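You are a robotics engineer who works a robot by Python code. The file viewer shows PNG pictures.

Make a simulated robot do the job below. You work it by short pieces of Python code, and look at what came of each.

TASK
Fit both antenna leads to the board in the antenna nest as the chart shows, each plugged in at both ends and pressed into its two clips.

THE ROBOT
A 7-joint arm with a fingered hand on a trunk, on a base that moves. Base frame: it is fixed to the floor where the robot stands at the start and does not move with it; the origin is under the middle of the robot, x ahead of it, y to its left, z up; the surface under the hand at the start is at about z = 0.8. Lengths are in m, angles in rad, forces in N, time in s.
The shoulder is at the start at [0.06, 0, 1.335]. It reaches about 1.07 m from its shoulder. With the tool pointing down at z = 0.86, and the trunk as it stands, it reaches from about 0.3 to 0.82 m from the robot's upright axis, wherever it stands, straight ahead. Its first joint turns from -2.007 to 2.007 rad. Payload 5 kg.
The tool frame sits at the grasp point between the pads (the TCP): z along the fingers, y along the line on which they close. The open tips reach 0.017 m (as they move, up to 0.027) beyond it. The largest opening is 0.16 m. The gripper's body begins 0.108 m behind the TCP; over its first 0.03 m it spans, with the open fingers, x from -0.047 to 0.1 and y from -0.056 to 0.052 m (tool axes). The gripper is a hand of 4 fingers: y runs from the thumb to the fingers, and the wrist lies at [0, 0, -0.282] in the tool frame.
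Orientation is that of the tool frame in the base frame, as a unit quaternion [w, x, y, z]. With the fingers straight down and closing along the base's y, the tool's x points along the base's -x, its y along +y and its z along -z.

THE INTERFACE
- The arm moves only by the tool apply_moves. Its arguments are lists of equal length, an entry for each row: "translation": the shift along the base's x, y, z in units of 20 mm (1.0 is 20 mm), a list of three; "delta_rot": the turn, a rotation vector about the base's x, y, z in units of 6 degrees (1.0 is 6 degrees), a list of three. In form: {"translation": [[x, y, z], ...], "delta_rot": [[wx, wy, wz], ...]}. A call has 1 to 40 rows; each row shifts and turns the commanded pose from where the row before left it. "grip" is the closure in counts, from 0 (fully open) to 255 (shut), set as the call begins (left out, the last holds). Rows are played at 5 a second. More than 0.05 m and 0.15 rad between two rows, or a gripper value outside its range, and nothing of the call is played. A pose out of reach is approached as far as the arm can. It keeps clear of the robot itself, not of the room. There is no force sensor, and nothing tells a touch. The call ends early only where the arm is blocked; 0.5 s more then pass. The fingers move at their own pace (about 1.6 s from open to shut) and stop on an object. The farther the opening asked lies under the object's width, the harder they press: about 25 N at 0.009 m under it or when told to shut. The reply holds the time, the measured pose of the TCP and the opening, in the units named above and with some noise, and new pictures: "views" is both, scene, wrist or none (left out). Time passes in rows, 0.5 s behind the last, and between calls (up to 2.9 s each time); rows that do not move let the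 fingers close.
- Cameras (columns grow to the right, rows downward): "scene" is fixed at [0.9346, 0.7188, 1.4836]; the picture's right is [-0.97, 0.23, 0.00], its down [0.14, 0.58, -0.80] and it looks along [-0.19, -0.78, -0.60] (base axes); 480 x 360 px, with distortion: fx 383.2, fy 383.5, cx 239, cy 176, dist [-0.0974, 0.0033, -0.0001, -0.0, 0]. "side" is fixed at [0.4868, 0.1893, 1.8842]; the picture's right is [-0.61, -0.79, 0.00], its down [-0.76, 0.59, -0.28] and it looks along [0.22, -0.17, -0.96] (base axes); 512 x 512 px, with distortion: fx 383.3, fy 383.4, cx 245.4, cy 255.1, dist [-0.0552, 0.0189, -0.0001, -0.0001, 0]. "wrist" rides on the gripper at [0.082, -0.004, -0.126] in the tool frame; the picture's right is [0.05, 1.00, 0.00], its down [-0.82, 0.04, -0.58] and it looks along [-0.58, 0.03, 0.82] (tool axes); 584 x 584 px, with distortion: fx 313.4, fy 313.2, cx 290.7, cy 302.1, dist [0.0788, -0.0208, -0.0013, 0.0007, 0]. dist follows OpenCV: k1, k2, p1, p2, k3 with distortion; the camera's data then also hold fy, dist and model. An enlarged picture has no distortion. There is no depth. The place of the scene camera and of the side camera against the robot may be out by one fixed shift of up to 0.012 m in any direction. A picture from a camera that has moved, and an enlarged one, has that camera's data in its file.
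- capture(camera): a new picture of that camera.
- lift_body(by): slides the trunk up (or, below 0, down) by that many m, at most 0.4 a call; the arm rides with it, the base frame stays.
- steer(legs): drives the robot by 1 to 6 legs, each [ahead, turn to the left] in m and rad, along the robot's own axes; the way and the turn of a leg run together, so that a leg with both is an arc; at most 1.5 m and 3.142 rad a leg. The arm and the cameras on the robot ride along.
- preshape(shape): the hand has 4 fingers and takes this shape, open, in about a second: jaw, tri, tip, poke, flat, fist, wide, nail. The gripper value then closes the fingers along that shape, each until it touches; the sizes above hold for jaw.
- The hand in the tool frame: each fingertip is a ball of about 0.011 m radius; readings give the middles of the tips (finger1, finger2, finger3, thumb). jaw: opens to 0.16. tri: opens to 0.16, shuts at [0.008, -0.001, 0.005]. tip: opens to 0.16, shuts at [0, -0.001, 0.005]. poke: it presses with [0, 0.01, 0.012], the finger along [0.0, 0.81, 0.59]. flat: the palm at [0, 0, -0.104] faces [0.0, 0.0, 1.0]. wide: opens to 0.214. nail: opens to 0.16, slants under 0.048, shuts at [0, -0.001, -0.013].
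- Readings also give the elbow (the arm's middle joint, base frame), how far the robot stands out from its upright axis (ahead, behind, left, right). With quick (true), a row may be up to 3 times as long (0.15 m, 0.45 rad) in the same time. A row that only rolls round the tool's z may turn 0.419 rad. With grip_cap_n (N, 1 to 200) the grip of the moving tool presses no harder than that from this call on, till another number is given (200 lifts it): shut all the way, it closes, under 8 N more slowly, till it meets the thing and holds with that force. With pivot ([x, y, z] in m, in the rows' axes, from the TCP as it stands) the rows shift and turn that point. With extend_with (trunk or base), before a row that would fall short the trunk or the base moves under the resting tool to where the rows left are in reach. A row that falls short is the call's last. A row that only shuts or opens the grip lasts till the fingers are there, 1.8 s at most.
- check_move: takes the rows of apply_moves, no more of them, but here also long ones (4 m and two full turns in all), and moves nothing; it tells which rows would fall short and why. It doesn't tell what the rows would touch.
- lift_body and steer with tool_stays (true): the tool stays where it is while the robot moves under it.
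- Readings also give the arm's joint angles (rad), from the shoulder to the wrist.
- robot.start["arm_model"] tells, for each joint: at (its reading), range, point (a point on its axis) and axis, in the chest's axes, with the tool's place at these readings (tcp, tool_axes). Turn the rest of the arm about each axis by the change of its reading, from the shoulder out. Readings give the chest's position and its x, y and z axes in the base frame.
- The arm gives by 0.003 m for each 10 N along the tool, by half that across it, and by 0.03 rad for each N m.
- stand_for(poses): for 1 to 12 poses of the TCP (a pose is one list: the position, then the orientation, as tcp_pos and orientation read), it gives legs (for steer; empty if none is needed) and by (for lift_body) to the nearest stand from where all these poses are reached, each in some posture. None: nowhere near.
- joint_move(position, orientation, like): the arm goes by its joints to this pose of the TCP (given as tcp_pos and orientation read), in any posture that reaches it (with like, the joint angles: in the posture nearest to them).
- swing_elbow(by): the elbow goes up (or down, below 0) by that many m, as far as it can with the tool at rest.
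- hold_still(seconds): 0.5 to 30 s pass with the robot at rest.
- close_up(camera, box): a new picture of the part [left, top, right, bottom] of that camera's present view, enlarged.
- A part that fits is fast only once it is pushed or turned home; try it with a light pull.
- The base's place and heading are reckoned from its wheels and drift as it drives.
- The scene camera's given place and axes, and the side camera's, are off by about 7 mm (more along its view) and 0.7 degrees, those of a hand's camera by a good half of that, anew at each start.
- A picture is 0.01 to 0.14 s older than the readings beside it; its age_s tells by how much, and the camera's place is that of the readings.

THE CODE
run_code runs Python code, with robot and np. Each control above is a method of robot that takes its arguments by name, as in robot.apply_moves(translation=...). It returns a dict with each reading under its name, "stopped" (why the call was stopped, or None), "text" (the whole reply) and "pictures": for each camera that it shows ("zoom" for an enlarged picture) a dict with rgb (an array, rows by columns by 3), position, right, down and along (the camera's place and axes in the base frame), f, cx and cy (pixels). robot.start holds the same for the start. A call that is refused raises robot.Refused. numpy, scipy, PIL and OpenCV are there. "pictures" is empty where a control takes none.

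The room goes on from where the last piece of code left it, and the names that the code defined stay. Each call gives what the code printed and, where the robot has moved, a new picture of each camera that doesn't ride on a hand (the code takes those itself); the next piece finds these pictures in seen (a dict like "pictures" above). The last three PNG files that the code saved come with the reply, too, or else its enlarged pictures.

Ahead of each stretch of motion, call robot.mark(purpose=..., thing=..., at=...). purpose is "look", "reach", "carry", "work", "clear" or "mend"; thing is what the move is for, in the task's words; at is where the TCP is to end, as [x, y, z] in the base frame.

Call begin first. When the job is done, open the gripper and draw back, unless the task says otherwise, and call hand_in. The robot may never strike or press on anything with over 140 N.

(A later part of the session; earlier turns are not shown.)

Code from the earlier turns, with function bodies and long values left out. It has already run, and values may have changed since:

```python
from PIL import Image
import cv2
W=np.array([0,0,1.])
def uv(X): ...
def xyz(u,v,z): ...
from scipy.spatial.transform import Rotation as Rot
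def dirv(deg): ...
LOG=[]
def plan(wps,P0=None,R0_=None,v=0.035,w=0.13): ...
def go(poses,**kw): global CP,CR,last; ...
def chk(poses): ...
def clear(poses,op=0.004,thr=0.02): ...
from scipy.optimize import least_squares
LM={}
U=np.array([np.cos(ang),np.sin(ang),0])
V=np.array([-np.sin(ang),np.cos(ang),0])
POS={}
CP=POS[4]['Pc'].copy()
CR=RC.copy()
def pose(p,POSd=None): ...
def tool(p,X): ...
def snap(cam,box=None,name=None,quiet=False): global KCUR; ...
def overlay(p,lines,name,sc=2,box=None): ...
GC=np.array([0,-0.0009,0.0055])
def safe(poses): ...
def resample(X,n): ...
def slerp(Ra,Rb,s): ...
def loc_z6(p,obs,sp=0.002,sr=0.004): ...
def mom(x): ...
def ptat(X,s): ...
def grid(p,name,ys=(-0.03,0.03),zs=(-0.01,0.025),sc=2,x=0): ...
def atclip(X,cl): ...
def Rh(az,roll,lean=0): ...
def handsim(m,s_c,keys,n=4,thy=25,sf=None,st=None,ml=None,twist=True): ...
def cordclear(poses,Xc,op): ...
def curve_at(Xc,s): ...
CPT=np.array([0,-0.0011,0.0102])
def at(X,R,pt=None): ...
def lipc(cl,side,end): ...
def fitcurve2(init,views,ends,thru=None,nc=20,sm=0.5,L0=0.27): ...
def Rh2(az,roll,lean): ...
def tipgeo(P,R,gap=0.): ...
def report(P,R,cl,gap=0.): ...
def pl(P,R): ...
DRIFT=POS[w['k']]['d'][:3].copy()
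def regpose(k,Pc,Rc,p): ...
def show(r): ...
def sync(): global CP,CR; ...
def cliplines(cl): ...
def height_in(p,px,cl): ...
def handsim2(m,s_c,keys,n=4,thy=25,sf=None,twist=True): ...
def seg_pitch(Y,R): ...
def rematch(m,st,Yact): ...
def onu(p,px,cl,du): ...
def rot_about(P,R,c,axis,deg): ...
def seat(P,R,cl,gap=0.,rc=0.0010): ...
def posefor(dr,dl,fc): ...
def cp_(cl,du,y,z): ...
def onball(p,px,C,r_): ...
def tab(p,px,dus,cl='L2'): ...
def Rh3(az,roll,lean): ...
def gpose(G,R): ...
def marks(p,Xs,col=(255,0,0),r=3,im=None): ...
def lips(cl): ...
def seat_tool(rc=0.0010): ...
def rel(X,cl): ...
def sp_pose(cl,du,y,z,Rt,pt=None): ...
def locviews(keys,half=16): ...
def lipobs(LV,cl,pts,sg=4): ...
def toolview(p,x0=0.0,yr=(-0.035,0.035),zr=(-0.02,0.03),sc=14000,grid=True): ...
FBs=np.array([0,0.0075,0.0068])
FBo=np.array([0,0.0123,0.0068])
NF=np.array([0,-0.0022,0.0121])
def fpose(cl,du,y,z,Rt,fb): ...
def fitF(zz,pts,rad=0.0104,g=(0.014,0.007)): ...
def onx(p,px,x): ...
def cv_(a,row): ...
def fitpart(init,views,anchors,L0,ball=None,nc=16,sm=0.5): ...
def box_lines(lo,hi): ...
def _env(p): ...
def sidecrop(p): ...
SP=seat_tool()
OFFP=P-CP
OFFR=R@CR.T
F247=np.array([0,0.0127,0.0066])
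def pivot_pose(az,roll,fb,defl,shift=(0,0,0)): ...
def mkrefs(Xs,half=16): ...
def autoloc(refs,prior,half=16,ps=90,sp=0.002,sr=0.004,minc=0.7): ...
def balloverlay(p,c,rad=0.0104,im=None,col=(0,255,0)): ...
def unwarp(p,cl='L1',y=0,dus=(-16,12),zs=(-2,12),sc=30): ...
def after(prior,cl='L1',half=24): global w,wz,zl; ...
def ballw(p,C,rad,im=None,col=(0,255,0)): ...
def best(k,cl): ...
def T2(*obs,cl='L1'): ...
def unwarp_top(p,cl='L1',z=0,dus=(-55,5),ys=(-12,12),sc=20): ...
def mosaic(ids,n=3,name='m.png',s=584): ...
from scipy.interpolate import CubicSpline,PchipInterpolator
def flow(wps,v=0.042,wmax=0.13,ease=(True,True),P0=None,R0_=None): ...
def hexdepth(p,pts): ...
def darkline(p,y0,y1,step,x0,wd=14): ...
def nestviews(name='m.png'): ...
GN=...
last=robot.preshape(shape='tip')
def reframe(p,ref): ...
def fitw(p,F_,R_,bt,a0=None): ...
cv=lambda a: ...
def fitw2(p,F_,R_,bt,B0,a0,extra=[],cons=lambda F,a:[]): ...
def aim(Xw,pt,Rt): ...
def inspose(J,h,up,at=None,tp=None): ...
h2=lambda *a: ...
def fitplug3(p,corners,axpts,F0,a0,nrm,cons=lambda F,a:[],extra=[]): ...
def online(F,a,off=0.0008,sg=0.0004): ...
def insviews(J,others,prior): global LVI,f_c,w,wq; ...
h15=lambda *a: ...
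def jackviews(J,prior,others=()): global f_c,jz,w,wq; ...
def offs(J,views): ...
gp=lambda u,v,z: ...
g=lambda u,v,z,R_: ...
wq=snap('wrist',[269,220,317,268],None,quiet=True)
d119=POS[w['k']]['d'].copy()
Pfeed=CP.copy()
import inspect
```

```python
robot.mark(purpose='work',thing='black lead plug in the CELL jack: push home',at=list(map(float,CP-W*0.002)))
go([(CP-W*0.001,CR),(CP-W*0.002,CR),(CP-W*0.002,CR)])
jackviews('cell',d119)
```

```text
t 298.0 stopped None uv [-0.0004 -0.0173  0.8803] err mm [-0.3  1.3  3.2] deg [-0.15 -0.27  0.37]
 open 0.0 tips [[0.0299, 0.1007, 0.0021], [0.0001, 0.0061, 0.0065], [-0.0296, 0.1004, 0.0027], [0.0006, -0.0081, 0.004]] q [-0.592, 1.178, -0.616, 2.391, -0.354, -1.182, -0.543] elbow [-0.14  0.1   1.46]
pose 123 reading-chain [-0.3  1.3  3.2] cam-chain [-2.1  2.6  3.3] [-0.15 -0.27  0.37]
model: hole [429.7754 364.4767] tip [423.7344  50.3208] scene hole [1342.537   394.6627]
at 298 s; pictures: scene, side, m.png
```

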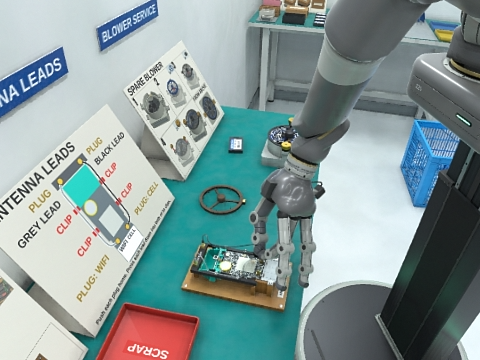

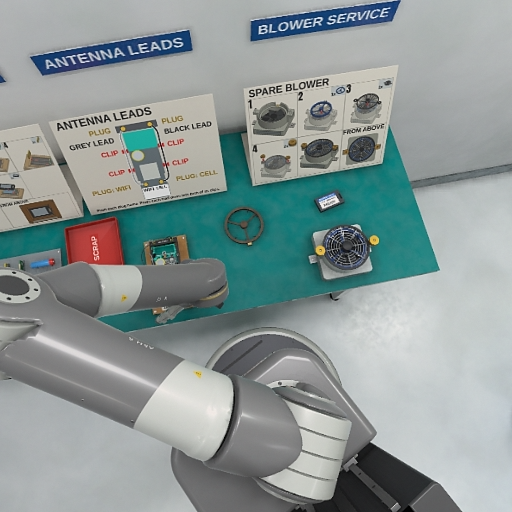

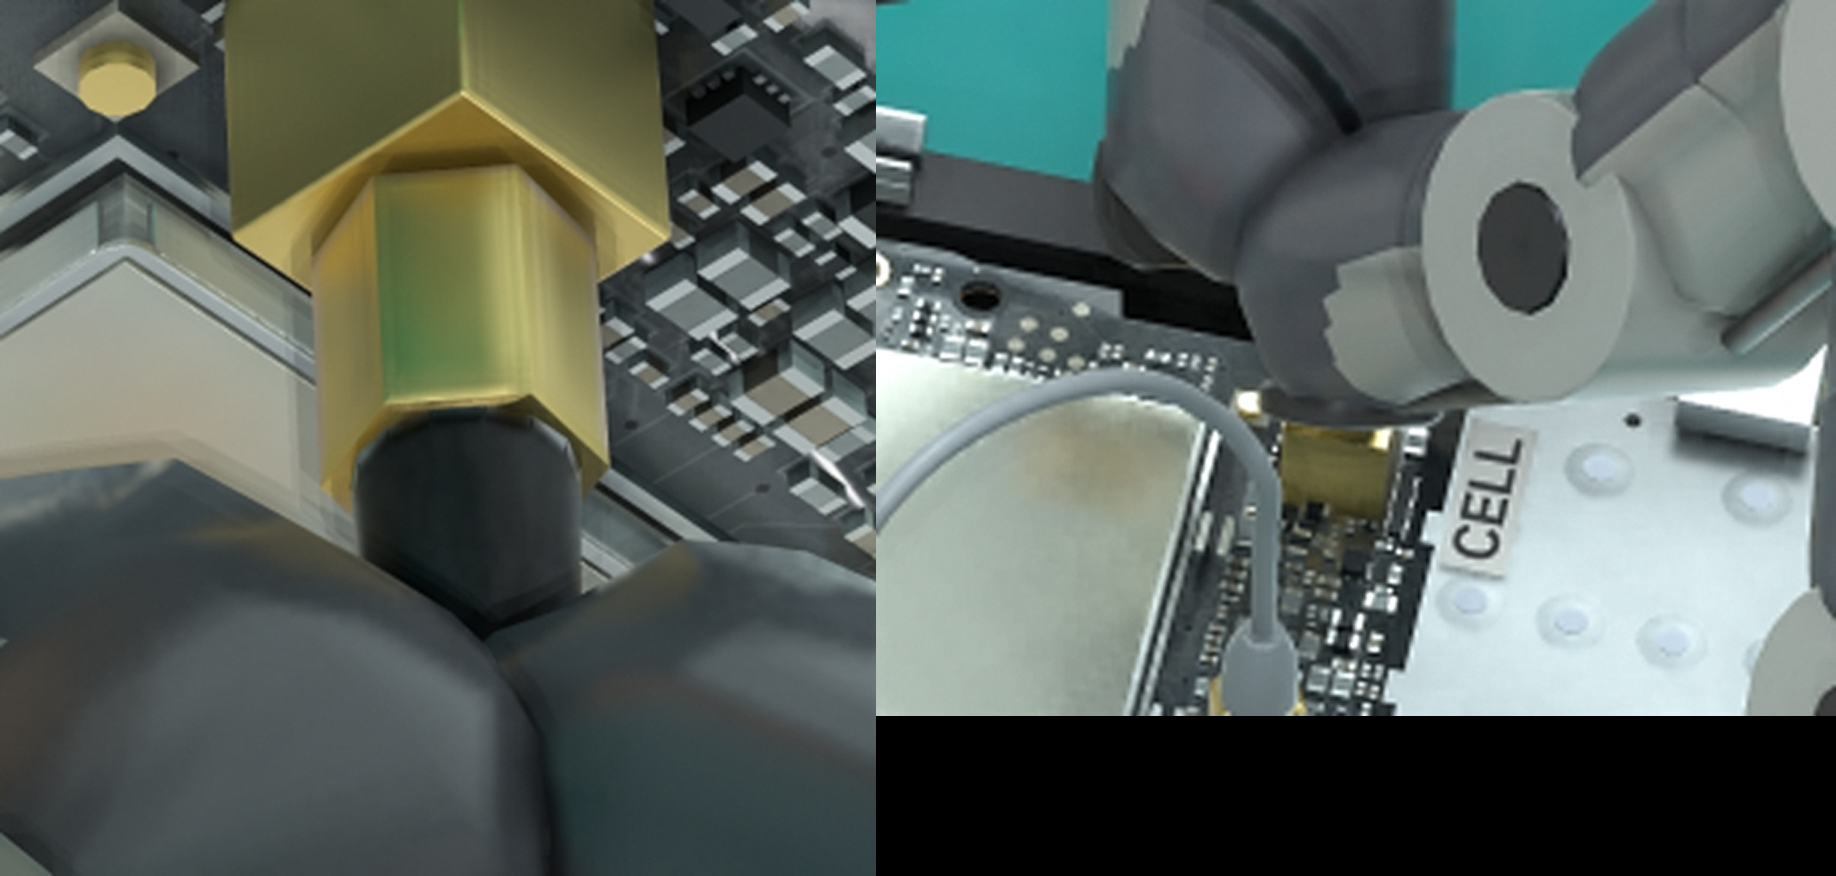

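```python
Pp=CP.copy()
robot.mark(purpose='work',thing='black lead plug in the CELL jack: light pull check',at=list(map(float,Pp+W*0.0075)))
go([(Pp+W*z,CR) for z in (0.002,0.004,0.006,0.0075)])
jackviews('cell',d119)
```

```text
t 299.5 stopped None uv [-0.0007 -0.0169  0.8844] err mm [-0.4  1.8 -0.2] deg [-0.19 -0.02  0.37]
 open 0.0 tips [[0.0303, 0.1063, -0.0002], [0.0, 0.0072, 0.0079], [-0.0299, 0.1058, -0.0004], [0.0002, -0.0091, 0.0047]] q [-0.595, 1.168, -0.621, 2.398, -0.367, -1.175, -0.541] elbow [-0.15  0.1   1.46]
pose 124 reading-chain [-0.4  1.8 -0.2] cam-chain [-0.5  2.4  0. ] [-0.19 -0.02  0.37]
model: hole [442.3246 381.2321] tip [445.2987 267.6838] scene hole [1342.537   394.6627]
at 299 s; pictures: scene, side, m.png
```

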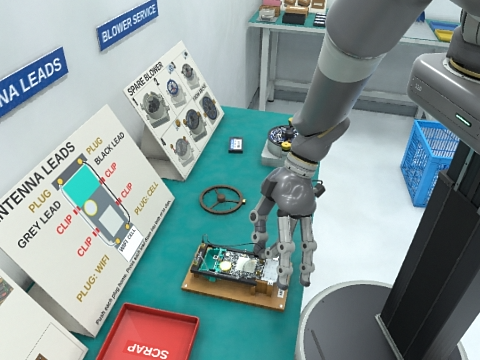

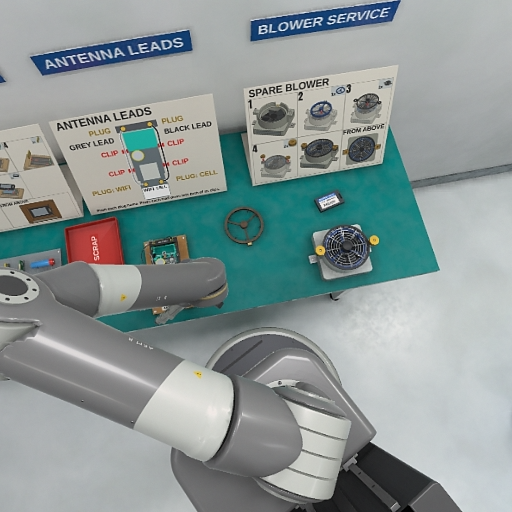

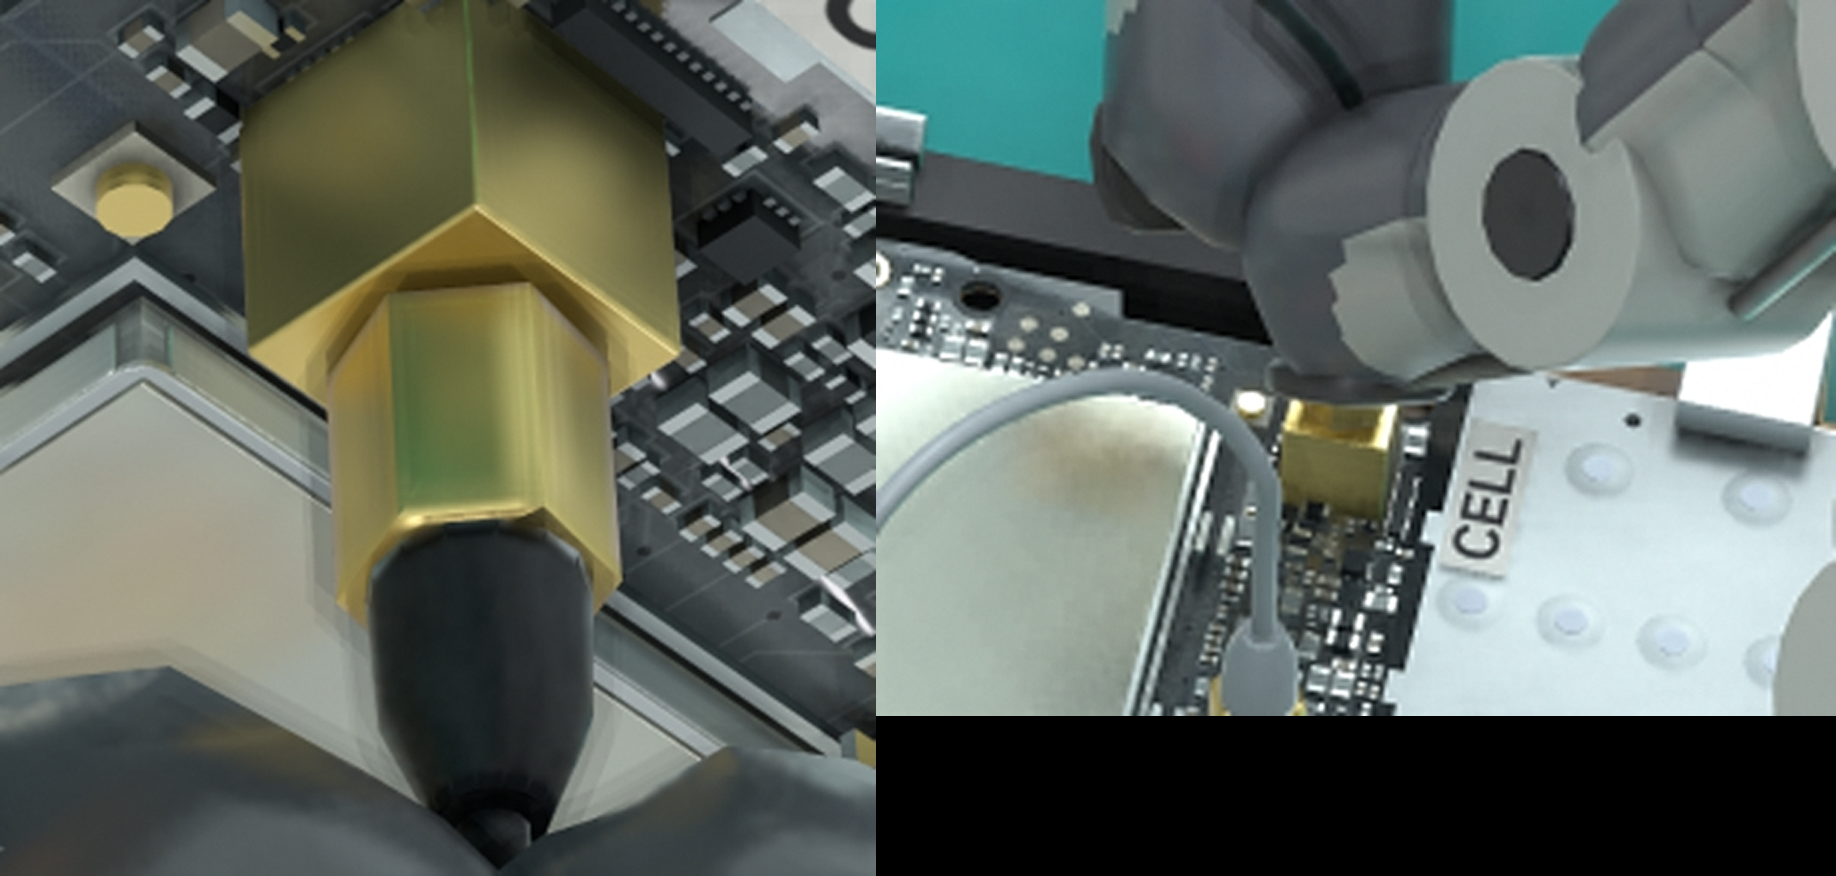

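```python
for k in range(118,125):
    ps=[p for p in LOG if p['k']==k]
    if ps:
        p=ps[0]
        print(k,len(ps),'chain',uv(POS[k]['CP']) if 'CP' in POS[k] else list(POS[k].keys()),'reading',uv(p['P']),p['tips'][[1,3]].round(4).tolist())
cand=[p for p in LOG if p['k']==121 and p['cam']=='wrist']
print([(p['id'],round(p['f'])) for p in cand])
z121=[p for p in cand if p['f']>3000][-1]
Image.fromarray(np.hstack([cv2.resize(z121['rgb'],None,fx=1.5,fy=1.5,interpolation=cv2.INTER_CUBIC),cv2.resize(wq['rgb'],None,fx=1.5,fy=1.5,interpolation=cv2.INTER_CUBIC)])).save('m.png')
print(z121['cx'],z121['cy'],wq['cx'],wq['cy'])
```

```text
118 6 chain ['Pc', 'Rc', 'P', 'R', 'd', 't'] reading [-0.0857 -0.0154  0.8327] [[-0.0003, 0.0067, 0.0078], [-0.0008, -0.0089, 0.0049]]
119 11 chain ['Pc', 'Rc', 'P', 'R', 'd', 't'] reading [ 0.0076 -0.0184  0.8985] [[0.0001, 0.0061, 0.0065], [-0.0008, -0.0089, 0.0049]]
120 4 chain ['Pc', 'Rc', 'P', 'R', 'd', 't'] reading [ 0.0059 -0.0171  0.8906] [[0.0001, 0.0061, 0.0065], [-0.0008, -0.0089, 0.0049]]
121 4 chain ['Pc', 'Rc', 'P', 'R', 'd', 't'] reading [ 0.0077 -0.0188  0.8846] [[0.0001, 0.0061, 0.0065], [-0.0008, -0.0089, 0.0049]]
122 10 chain ['Pc', 'Rc', 'P', 'R', 'd', 't'] reading [ 0.0064 -0.0179  0.8824] [[0.0001, 0.0061, 0.0065], [0.0008, -0.0078, 0.0049]]
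123 4 chain ['Pc', 'Rc', 'P', 'R', 'd', 't'] reading [ 0.0066 -0.0177  0.8801] [[0.0001, 0.0061, 0.0065], [0.0006, -0.0081, 0.004]]
124 4 chain ['Pc', 'Rc', 'P', 'R', 'd', 't'] reading [ 0.0063 -0.0173  0.8842] [[0.0, 0.0072, 0.0079], [0.0002, -0.0091, 0.0047]]
[(733, 313), (734, 4584)]
229.1 1152.9 258.4 1183.5
at 299 s; pictures: m.png
```

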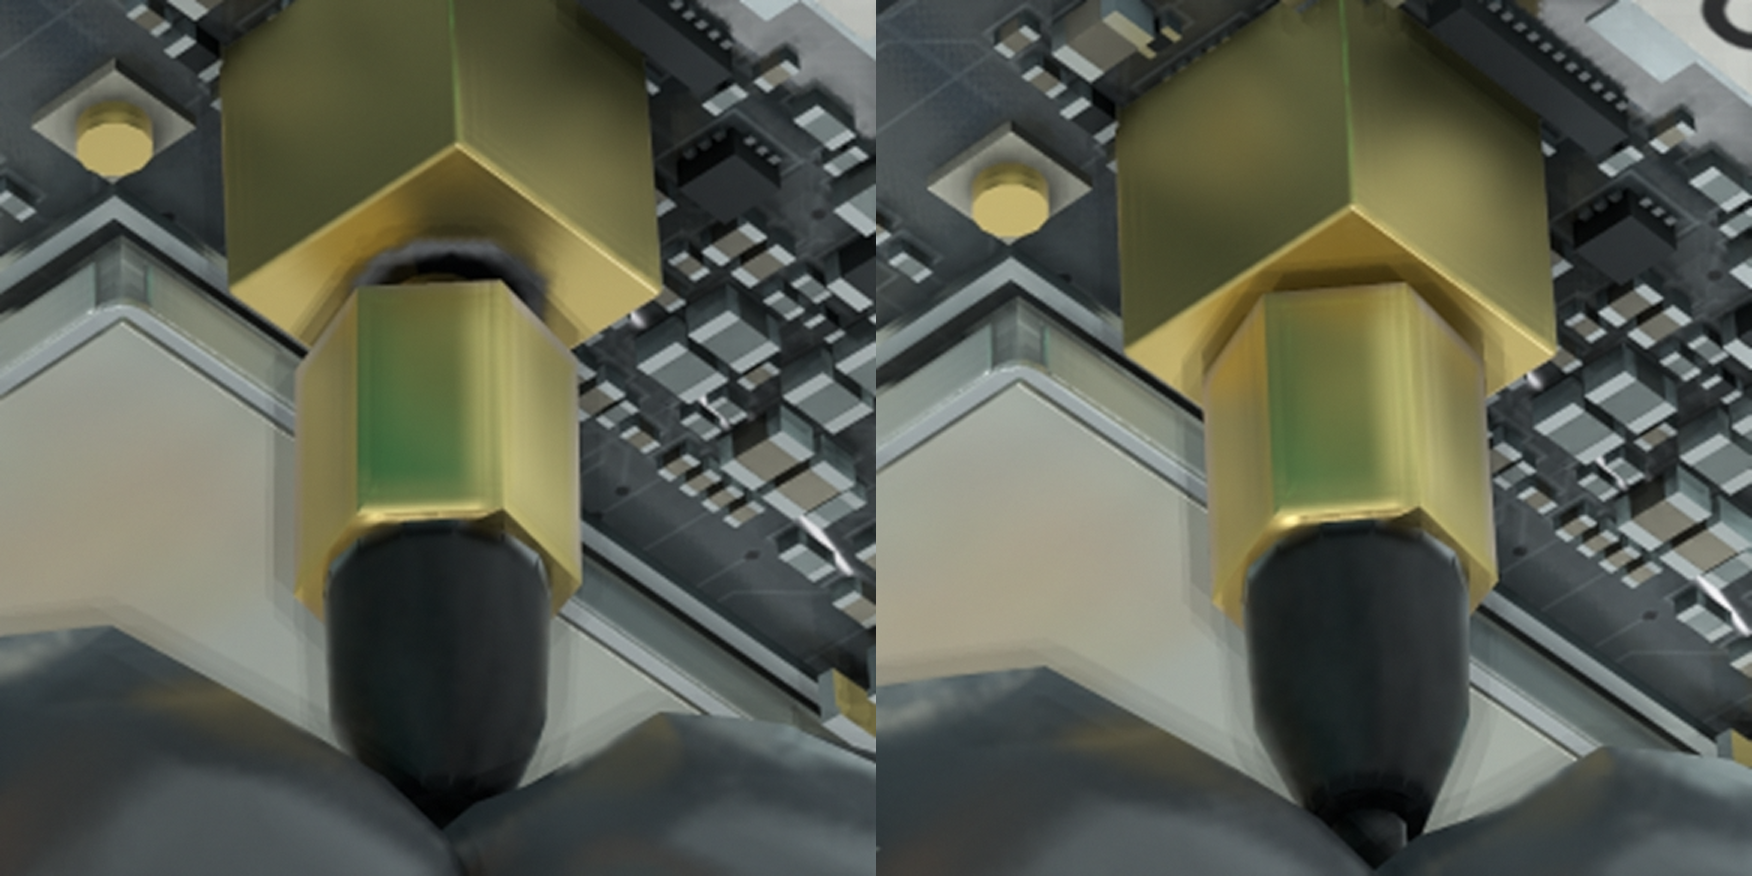

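```python
import linecache
ks=sorted([k for k in linecache.cache if k.startswith('code')],key=lambda s:int(s[4:]))
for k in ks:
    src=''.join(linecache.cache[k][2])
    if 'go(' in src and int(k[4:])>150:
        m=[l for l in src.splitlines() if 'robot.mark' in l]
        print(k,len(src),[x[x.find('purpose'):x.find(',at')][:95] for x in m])
print(U,V)
for k in range(119,125): print(k,((uv(POS[k]['P'])-uv(POS[k]['Pc']))*1e3).round(1))
```

```text
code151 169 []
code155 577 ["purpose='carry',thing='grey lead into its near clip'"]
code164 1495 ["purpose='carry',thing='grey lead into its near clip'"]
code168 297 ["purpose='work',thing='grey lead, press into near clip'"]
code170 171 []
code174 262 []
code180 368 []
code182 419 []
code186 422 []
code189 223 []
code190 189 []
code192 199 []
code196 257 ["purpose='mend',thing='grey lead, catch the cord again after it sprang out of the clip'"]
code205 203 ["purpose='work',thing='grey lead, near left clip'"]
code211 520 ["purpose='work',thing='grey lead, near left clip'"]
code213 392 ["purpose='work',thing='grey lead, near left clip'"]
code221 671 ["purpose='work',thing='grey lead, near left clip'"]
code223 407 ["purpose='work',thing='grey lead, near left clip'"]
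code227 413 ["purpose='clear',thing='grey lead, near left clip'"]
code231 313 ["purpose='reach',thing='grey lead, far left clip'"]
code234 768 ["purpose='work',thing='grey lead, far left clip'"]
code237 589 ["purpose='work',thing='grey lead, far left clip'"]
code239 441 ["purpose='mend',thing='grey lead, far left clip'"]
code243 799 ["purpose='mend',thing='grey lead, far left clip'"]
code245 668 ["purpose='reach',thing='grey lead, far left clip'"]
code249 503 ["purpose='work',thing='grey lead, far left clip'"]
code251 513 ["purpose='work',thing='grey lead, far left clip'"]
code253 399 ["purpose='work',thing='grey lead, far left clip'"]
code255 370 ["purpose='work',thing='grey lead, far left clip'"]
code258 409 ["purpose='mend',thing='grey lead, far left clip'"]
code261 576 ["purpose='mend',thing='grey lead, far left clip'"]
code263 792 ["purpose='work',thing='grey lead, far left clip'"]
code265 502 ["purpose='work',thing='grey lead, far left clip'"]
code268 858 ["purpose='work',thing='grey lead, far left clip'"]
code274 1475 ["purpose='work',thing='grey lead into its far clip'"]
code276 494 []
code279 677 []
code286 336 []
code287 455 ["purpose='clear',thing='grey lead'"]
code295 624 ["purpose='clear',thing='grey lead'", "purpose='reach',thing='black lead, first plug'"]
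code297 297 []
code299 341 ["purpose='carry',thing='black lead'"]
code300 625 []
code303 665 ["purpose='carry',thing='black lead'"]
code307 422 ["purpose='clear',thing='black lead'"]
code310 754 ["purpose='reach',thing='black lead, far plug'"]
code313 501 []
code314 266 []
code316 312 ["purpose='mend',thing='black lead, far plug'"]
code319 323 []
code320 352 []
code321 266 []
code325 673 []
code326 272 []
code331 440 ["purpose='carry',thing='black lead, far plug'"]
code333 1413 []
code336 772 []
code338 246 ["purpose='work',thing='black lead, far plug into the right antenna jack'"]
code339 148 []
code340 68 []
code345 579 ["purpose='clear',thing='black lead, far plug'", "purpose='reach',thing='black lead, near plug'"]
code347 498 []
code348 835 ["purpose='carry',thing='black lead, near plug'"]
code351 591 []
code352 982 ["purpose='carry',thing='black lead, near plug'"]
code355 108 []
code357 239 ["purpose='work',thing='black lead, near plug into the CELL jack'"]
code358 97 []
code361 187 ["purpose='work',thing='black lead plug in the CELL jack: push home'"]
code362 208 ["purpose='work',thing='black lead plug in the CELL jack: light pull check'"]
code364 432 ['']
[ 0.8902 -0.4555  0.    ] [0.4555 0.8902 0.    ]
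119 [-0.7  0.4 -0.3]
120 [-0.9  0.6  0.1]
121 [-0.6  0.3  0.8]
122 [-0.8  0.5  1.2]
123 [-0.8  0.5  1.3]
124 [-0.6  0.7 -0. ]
at 299 s; pictures: none, as the robot has not moved
```

```python
Pn=CP-W*0.001
Rn=Rh3(188,-4,0)
print(np.round(np.c_[U,V,W].T@Rn,2))
wps=[(Pn+W*0.010+dirv(225)*0.010,CR,0.012),(xyz(-0.024,-0.026,0.925),slerp(CR,Rn,0.4),0.022),(xyz(-0.012,0.0,0.995),Rn,0.026)]
ps=plan(wps,P0=Pn,R0_=CR)
clear(ps,0.016,0.02);cordclear(ps,GN,0.016);safe([(Pn,CR)]+ps)
robot.mark(purpose='clear',thing='black lead, CELL plug',at=[float(x) for x in ps[-1][0]-DRIFT])
r=go([(Pn,CR)]+ps,grip=228)
w=snap('wrist',None,'w.png')
a,b=nestviews('n.png')
```

```text
[[-0.99 -0.14  0.01]
 [-0.14  0.99 -0.07]
 [ 0.   -0.07 -1.  ]]
clear {('nails', 'cell'): (0.0191, 0)}
cord clearance {}
rows 10 net turn 45.4
t 302.4 stopped None uv [-0.0134  0.0001  0.9964] err mm [-1.2  0.7  1.4] deg [-0.08 -0.07  0.22]
 open 0.0176 tips [[0.0304, 0.1225, -0.0137], [-0.0008, 0.0191, 0.0066], [-0.0297, 0.1242, -0.0148], [0.0002, -0.0211, 0.0036]] q [-0.862, 0.799, -0.806, 2.234, -1.951, -0.668, 1.333] elbow [-0.25  0.07  1.59]
pose 125 reading-chain [-1.2  0.7  1.4] cam-chain [-2.2  1.7  0.8] [-0.08 -0.07  0.22]
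w.png wrist id 755 f 313.4 c 290.7 302.1
at 302 s; pictures: scene, side, w.png, n.png
```

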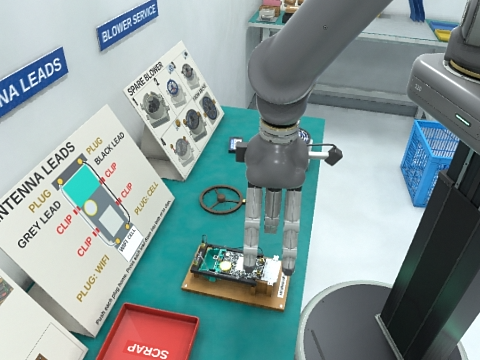

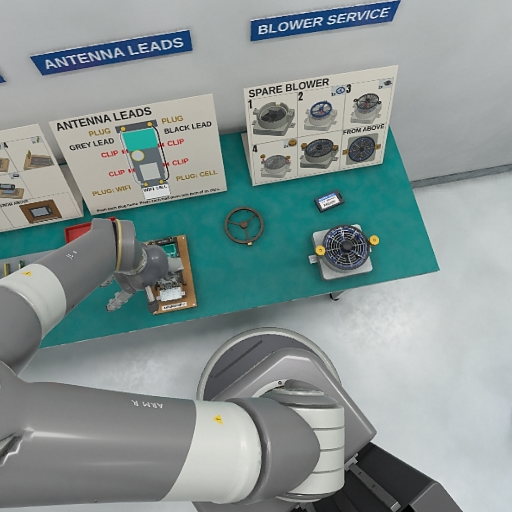

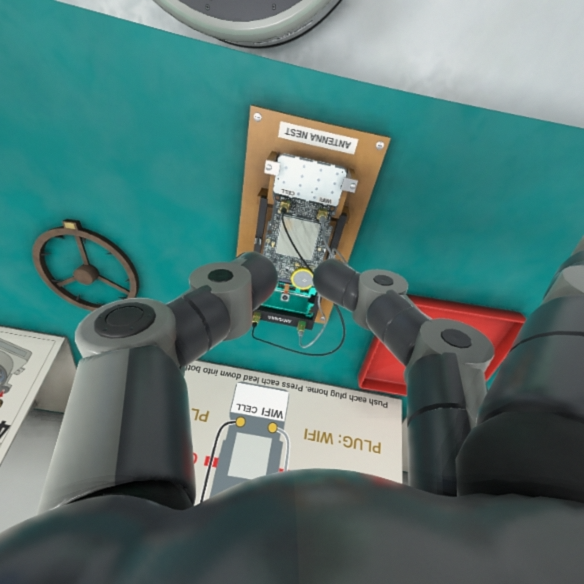

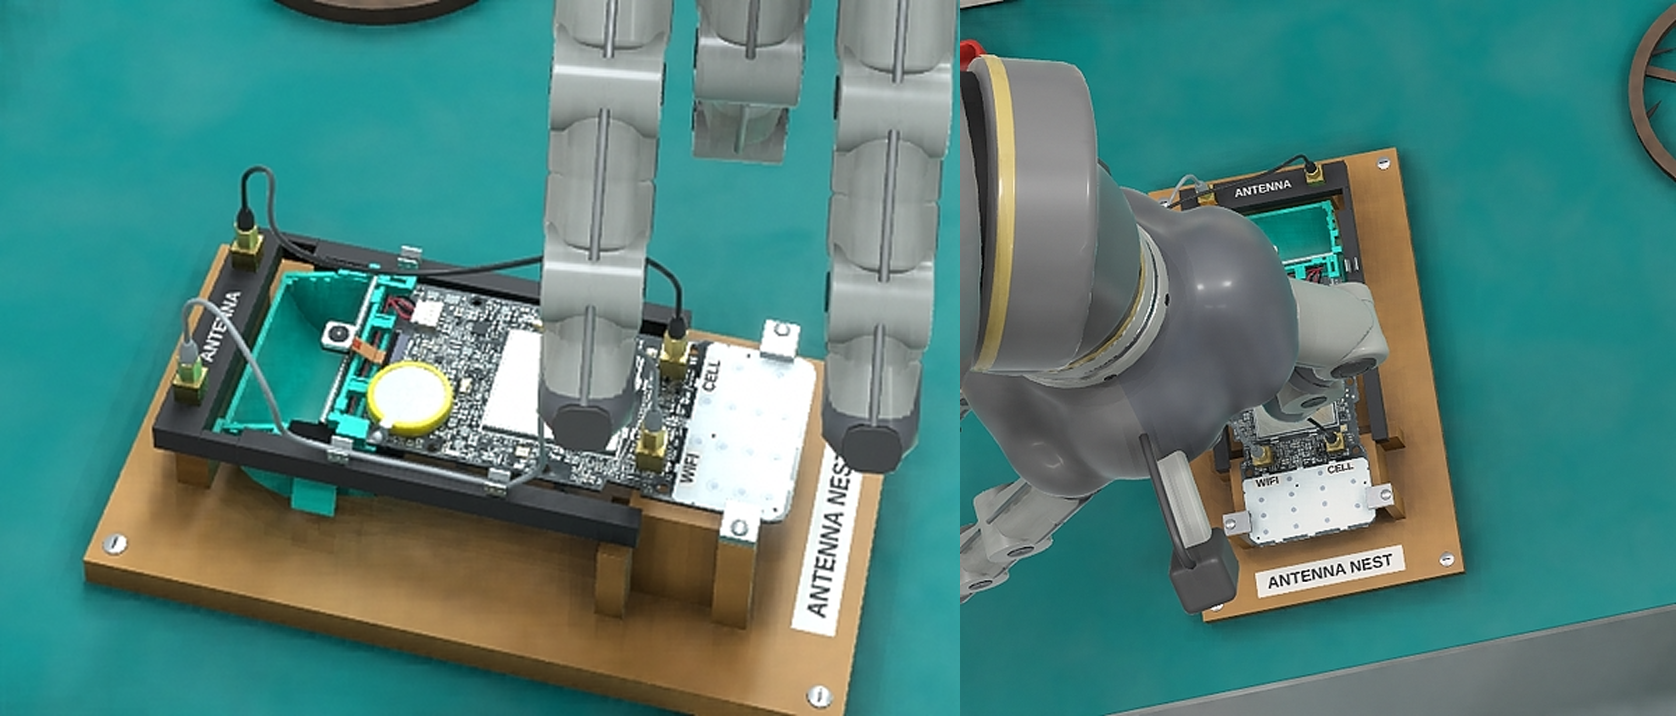

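```python
POS[w['k']]['d']=np.array([-0.0012,0.0008,0.0008,0,0,0])
LV=locviews(['cam','antR','antL','cell','wifi','R1'],half=12)
wa=snap('wrist',[215,190,385,360],None)
Image.fromarray(cv2.resize(wa['rgb'],None,fx=2,fy=2,interpolation=cv2.INTER_CUBIC)).save('wa.png')
```

```text
None wrist id 764 f 1083.9 c 260.6 383.8
at 302 s; pictures: m.png, wa.png
```

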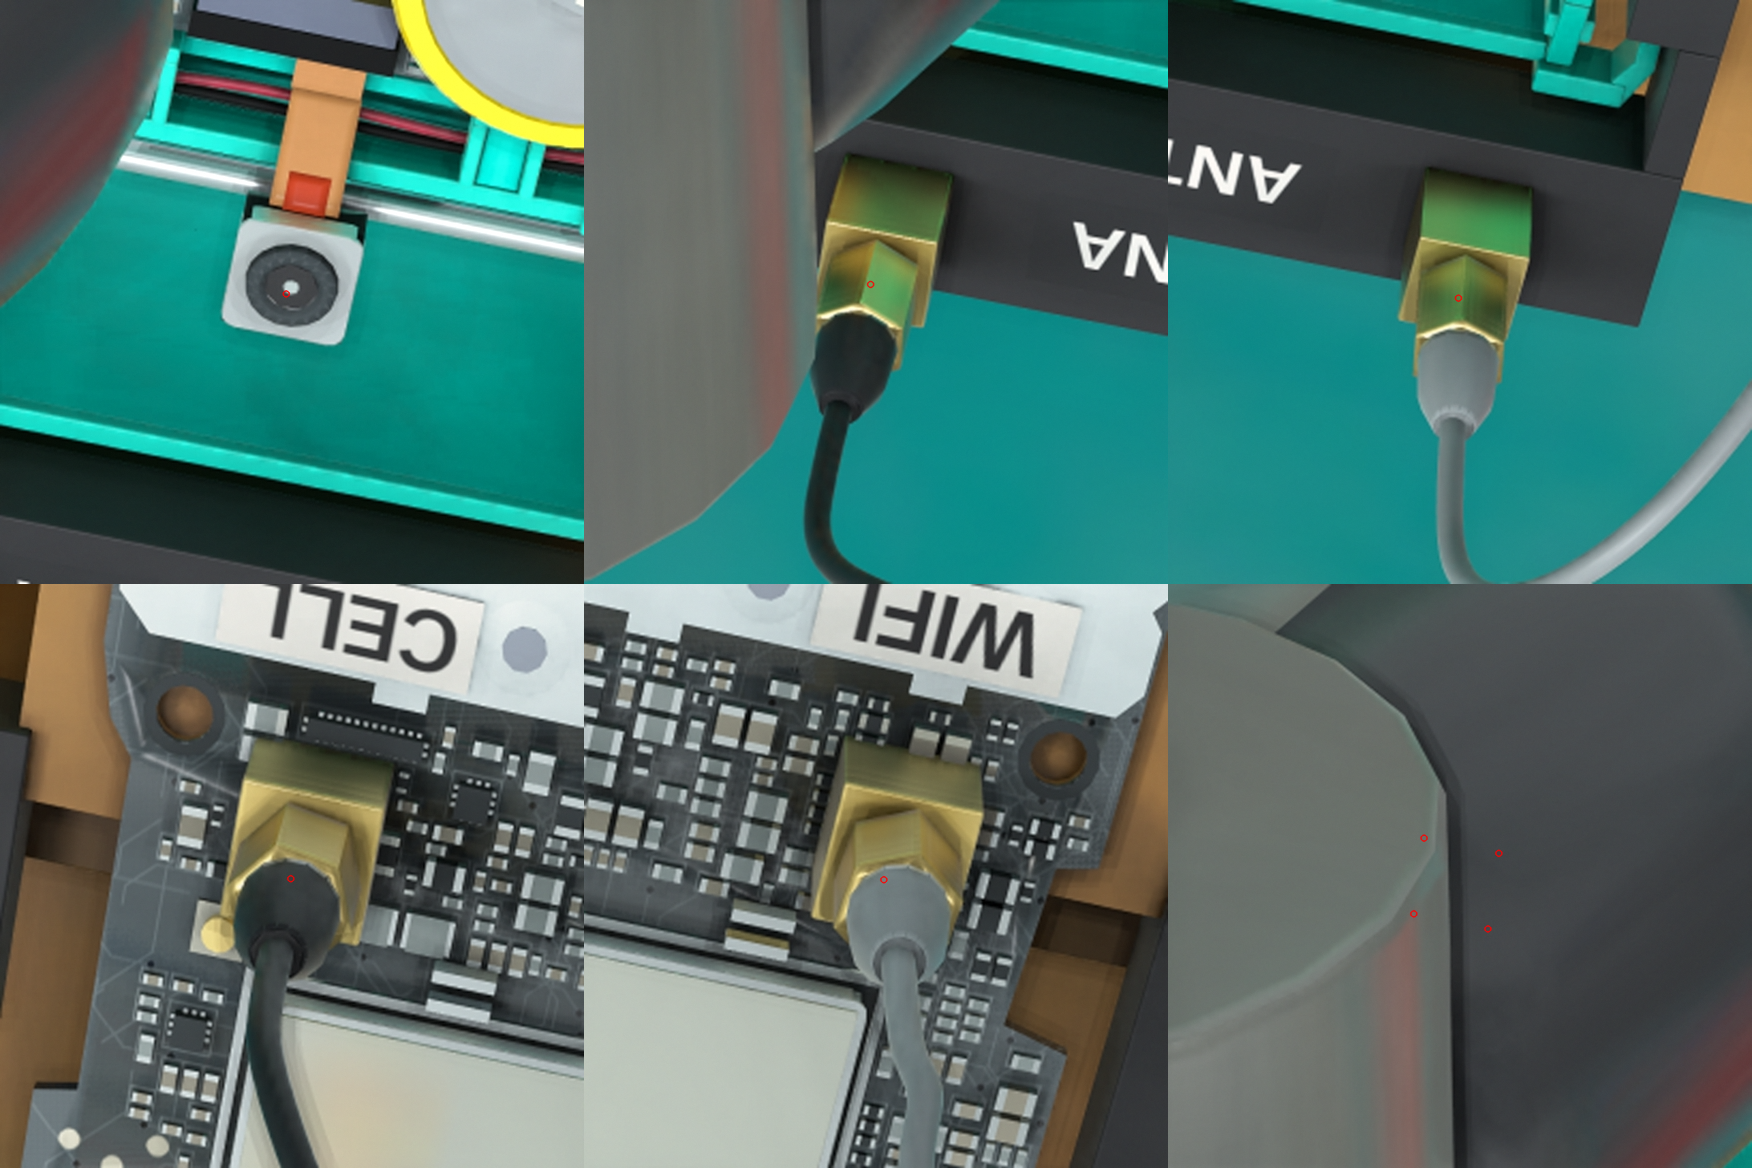

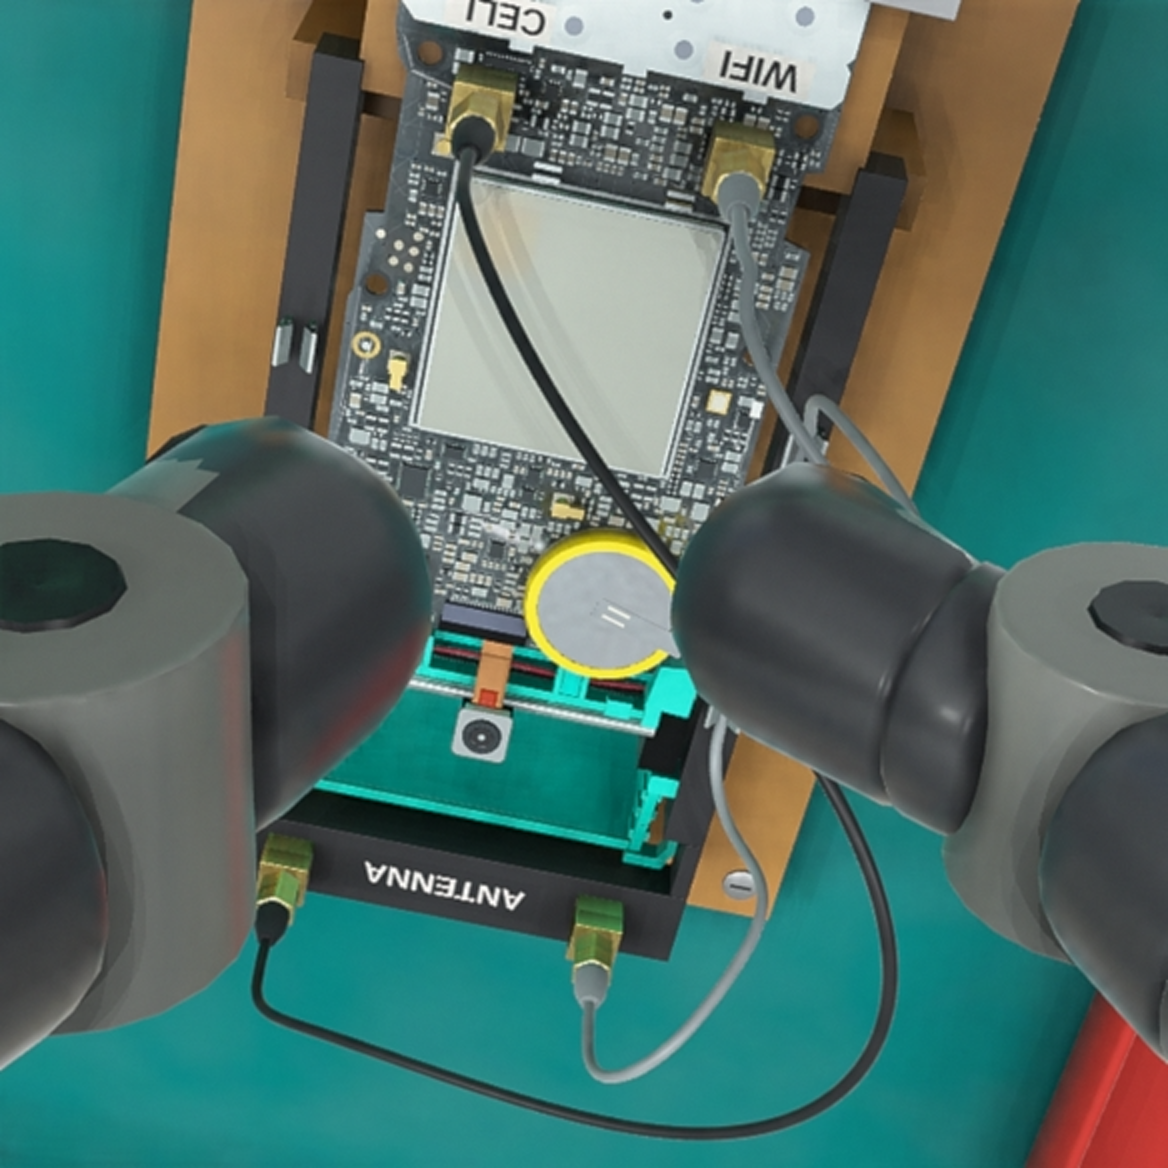

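```python
loc_z6(w,[(LM['cam'],(291,287),LV['cam'],3),(LM['antR'],(874-584,274),LV['antR'],5),(LM['antL'],(1464-1168,289),LV['antL'],5),(LM['cell'],(303,861-584),LV['cell'],5),(LM['wifi'],(896-584,862-584),LV['wifi'],5)])
cw=np.array([(463,175),(466,215),(480,260),(500,305),(530,360),(565,415),(600,468),(640,522),(672,567),(822,775),(850,828),(875,885),(888,940),(888,990),(875,1040),(850,1082),(815,1108),(770,1127),(710,1133),(640,1127),(560,1111),(480,1089),(400,1063),(330,1038),(285,1022),(265,1008),(258,985),(262,955)])/2.
cs=np.array([(245,185),(258,169),(271,180),(272,210),(280,237),(305,257),(350,269),(400,273),(450,271),(500,265),(540,260),(648,260),(668,268),(678,290)])/2.
cd=(np.array([(1303,157),(1285,160),(1262,171),(1240,181),(1215,190),(1190,197),(1325,428),(1312,420)])-[960,0])*512/716.
E0=LM['cell']+W*0.0132;E1=LM['antR']+W*0.0132
init=[E0,E0+W*0.012,xyz(0.01,-0.005,0.895),xyz(0.04,0.03,0.915),xyz(0.07,0.05,0.925),xyz(0.11,0.05,0.925),xyz(0.13,0.02,0.91),xyz(0.133,-0.02,0.89),E1+W*0.01,E1]
XB=fitcurve2(init,[(wa,cw),(a,cs),(b,cd)],(E0,E1),thru=[(0.004,E0+W*0.004,0.0005),(0.266,E1+W*0.004,0.0005)])
Y,L=resample(XB,28)
for i,y in enumerate(Y): print(i*10,(uv(y)*1000).round(1))
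ln=list(zip(XB[:-4:4],XB[4::4]))
Image.fromarray(np.hstack([cv2.resize(overlay(wa,ln,None),(716,716)),overlay(a,ln,None)[:716]])).save('m.png')
```

```text
loc [-0.25 -0.15  0.03 -0.14 -0.13  1.62] [ 0.3 -0.8 -0.1  0.5 -0.   0.5 -0.5 -0.   0.1  0.3]
curve rms 0.58 length 0.2711
0 [ -0.1 -15.9 866.9]
10 [  0.2 -15.9 876.9]
20 [  2.  -13.7 886.5]
30 [  5.1  -9.5 895. ]
40 [  9.2  -3.8 902.2]
50 [ 13.6   2.7 908.6]
60 [ 17.8   9.5 914.7]
70 [ 21.8  16.4 920.7]
80 [ 25.8  23.5 926.5]
90 [ 30.5  30.7 931.8]
100 [ 36.4  37.6 936. ]
110 [ 43.8  43.7 938.7]
120 [ 52.8  48.1 939.7]
130 [ 62.5  50.3 939.2]
140 [ 72.4  50.4 937.5]
150 [ 81.8  48.2 934.8]
160 [ 90.1  43.9 931.3]
170 [ 96.8  37.6 927.3]
180 [102.   30.1 923.2]
190 [105.8  21.7 919.2]
200 [108.9  13.  915.2]
210 [111.8   4.5 910.7]
220 [115.2  -3.4 905.6]
230 [119.3 -10.6 900. ]
240 [124.  -16.9 893.7]
250 [128.4 -22.  886.2]
260 [131.  -24.7 877. ]
270 [131.2 -24.9 867. ]
at 302 s; pictures: m.png
```

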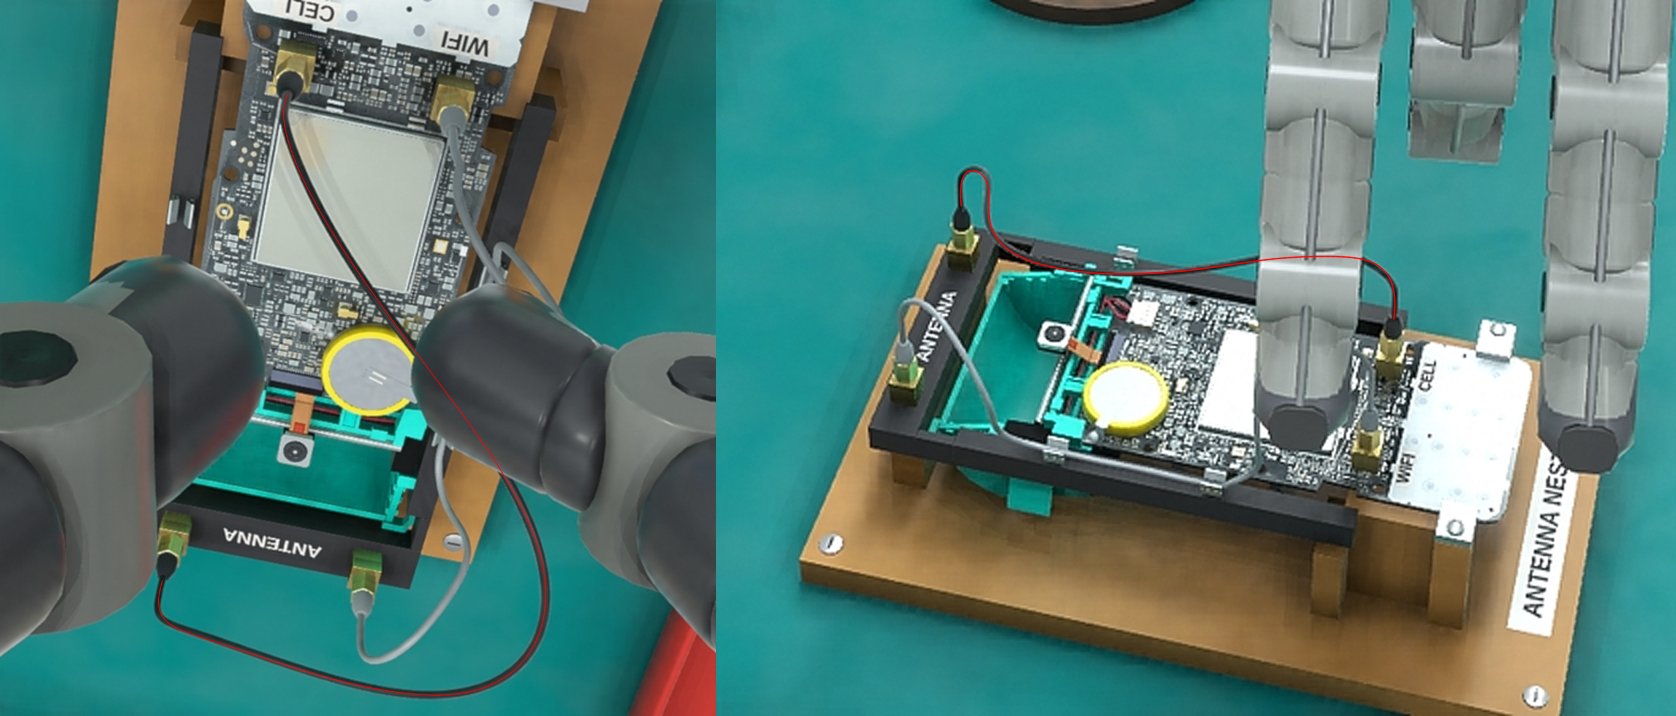

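```python
NS=27;Y0=np.array([uv(y) for y in resample(XB,NS+1)[0]]);SEG=np.linalg.norm(np.diff(Y0,axis=0),axis=1)
def frames0(Y):
    T=np.diff(Y,axis=0);T/=np.linalg.norm(T,axis=1)[:,None];R=np.eye(3);out=[R];t=np.array([0,0,1.])
    for tn in list(T)+[np.array([0,0,-1.])]:
        ax=np.cross(t,tn);s=np.linalg.norm(ax);R=Rot.from_rotvec(ax/max(s,1e-9)*np.arctan2(s,t@tn)).as_matrix()@R;out.append(R);t=tn
    return np.array(out)
F0=frames0(Y0)
def relrot(F): return Rot.from_matrix(np.einsum('nji,njk->nik',F[:-1],F[1:])).as_rotvec()
K0=relrot(F0)
def rodsolve(F,Kr,cons,kt=0.77):
    wgt=np.ones((NS+1,3));wgt[:,2]=np.sqrt(kt);wgt[[0,-1]]*=np.sqrt(2)
    def build(x):
        G=F.copy();G[1:-1]=Rot.from_rotvec(x.reshape(-1,3)).as_matrix()@F[1:-1]
        Y=np.vstack([Y0[0],Y0[0]+np.cumsum(G[1:-1,:,2]*SEG[:,None],axis=0)]);return G,Y
    def at(Y,s): i=int(s/0.01);f=s/0.01-i;return Y[i]*(1-f)+Y[i+1]*f
    def f(x):
        G,Y=build(x);r=[((relrot(G)-Kr)*wgt).ravel(),(Y[-1]-Y0[-1])*2000]
        for s,P in cons: r.append((at(Y,s)-P)*2000)
        return np.concatenate(r)
    so=least_squares(f,np.zeros(NS*3),max_nfev=300);G,Y=build(so.x)
    Fo=[(at(Y,s)-P)*4e6/0.01 for s,P in cons]   # force of the cord on the holder, per EI
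    return G,Y,Fo
def sweep(path,s,ky=None):
    F=F0.copy();Kr=K0.copy();out=[]
    for P in path:
        F,Y,Fo=rodsolve(F,Kr,[(s,P)])
        if ky is not None:
            e=relrot(F)-Kr;e[:,2]=0;m=np.linalg.norm(e,axis=1);ex=np.maximum(m-ky,0)/np.maximum(m,1e-9);Kr=Kr+e*ex[:,None]
        i=int(round(s/0.01));t=Y[i+1]-Y[i-1];t/=np.linalg.norm(t);f=Fo[0]
        print((P*1e3).round(0),'F',np.round(np.linalg.norm(f)),'lean(+left)',round(np.degrees(np.arctan2(f[1],f[2]))),'axial',round(f@t/np.linalg.norm(f),2),'tan',t.round(2))
        out.append(Y)
    return out,F,Kr
sR=0.118
X0=Y0[11]*0.2+Y0[12]*0.8
key=np.array([X0,(0.050,0.025,0.943),(0.049,0.0,0.942),(0.047,-0.025,0.935),(0.045,-0.045,0.920),(0.042,-0.055,0.900),(0.039,-0.052,0.878),(0.036,-0.042,0.861),(0.0387,-0.0359,0.848)])
path=PchipInterpolator(np.arange(len(key)),key)(np.arange(0.25,len(key)-0.99,0.5).tolist()+[len(key)-1])
import time;t0=time.time()
o1,Fa,Ka=sweep(path,sR);print(time.time()-t0)
o2,Fb,Kb=sweep(path,sR,0.15)
```

```text
[ 51.  42. 941.] F 670.0 lean(+left) 50 axial 0.42 tan [ 0.91  0.4  -0.05]
[ 50.  31. 943.] F 1307.0 lean(+left) 46 axial 0.4 tan [ 0.8   0.57 -0.17]
[ 50.  19. 943.] F 1590.0 lean(+left) 42 axial 0.39 tan [ 0.63  0.74 -0.24]
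[ 49.   6. 942.] F 1728.0 lean(+left) 36 axial 0.36 tan [ 0.45  0.86 -0.25]
[ 49.  -6. 941.] F 1803.0 lean(+left) 29 axial 0.32 tan [ 0.31  0.93 -0.2 ]
[ 48. -19. 937.] F 1842.0 lean(+left) 21 axial 0.26 tan [ 0.21  0.97 -0.14]
[ 47. -31. 932.] F 1836.0 lean(+left) 11 axial 0.19 tan [ 0.19  0.98 -0.06]
[ 46. -41. 924.] F 1788.0 lean(+left) -2 axial 0.12 tan [0.27 0.96 0.05]
[ 44. -48. 915.] F 1747.0 lean(+left) -16 axial 0.07 tan [0.41 0.9  0.17]
[ 43. -54. 905.] F 1741.0 lean(+left) -32 axial 0.05 tan [0.61 0.75 0.27]
[ 41. -55. 895.] F 1639.0 lean(+left) -39 axial -0.0 tan [0.61 0.73 0.3 ]
[ 40. -53. 883.] F 1497.0 lean(+left) -45 axial -0.06 tan [0.56 0.76 0.32]
[ 38. -50. 873.] F 1388.0 lean(+left) -50 axial -0.1 tan [0.53 0.78 0.33]
[ 36. -44. 865.] F 1158.0 lean(+left) 157 axial -0.1 tan [ 0.45 -0.89 -0.09]
[ 36. -40. 857.] F 1241.0 lean(+left) 152 axial -0.13 tan [ 0.56 -0.82 -0.11]
[ 37. -37. 851.] F 1243.0 lean(+left) 146 axial -0.13 tan [ 0.64 -0.75 -0.16]
[ 39. -36. 848.] F 1225.0 lean(+left) 143 axial -0.13 tan [ 0.68 -0.71 -0.18]
30.19068694114685
[ 51.  42. 941.] F 670.0 lean(+left) 50 axial 0.42 tan [ 0.91  0.4  -0.05]
[ 50.  31. 943.] F 1307.0 lean(+left) 46 axial 0.4 tan [ 0.8   0.57 -0.17]
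[ 50.  19. 943.] F 1580.0 lean(+left) 41 axial 0.39 tan [ 0.63  0.74 -0.24]
[ 49.   6. 942.] F 1598.0 lean(+left) 35 axial 0.37 tan [ 0.46  0.86 -0.22]
[ 49.  -6. 941.] F 1452.0 lean(+left) 28 axial 0.35 tan [ 0.31  0.94 -0.13]
[ 48. -19. 937.] F 1321.0 lean(+left) 20 axial 0.34 tan [ 0.18  0.98 -0.01]
[ 47. -31. 932.] F 1187.0 lean(+left) 13 axial 0.34 tan [0.08 0.99 0.12]
[ 46. -41. 924.] F 1085.0 lean(+left) 6 axial 0.35 tan [-0.02  0.97  0.26]
[ 44. -48. 915.] F 989.0 lean(+left) 0 axial 0.36 tan [-0.09  0.92  0.37]
[ 43. -54. 905.] F 915.0 lean(+left) -6 axial 0.38 tan [-0.14  0.87  0.48]
[ 41. -55. 895.] F 866.0 lean(+left) -10 axial 0.35 tan [-0.19  0.83  0.52]
[ 40. -53. 883.] F 835.0 lean(+left) -14 axial 0.33 tan [-0.22  0.79  0.56]
[ 38. -50. 873.] F 810.0 lean(+left) -17 axial 0.33 tan [-0.23  0.76  0.61]
[ 36. -44. 865.] F 817.0 lean(+left) -20 axial 0.27 tan [-0.23  0.75  0.62]
[ 36. -40. 857.] F 819.0 lean(+left) -22 axial 0.4 tan [-0.21  0.67  0.72]
[ 37. -37. 851.] F 862.0 lean(+left) -22 axial 0.64 tan [-0.18  0.48  0.86]
[ 39. -36. 848.] F 852.0 lean(+left) -23 axial 0.75 tan [-0.17  0.32  0.93]
at 302 s; pictures: none, as the robot has not moved
```

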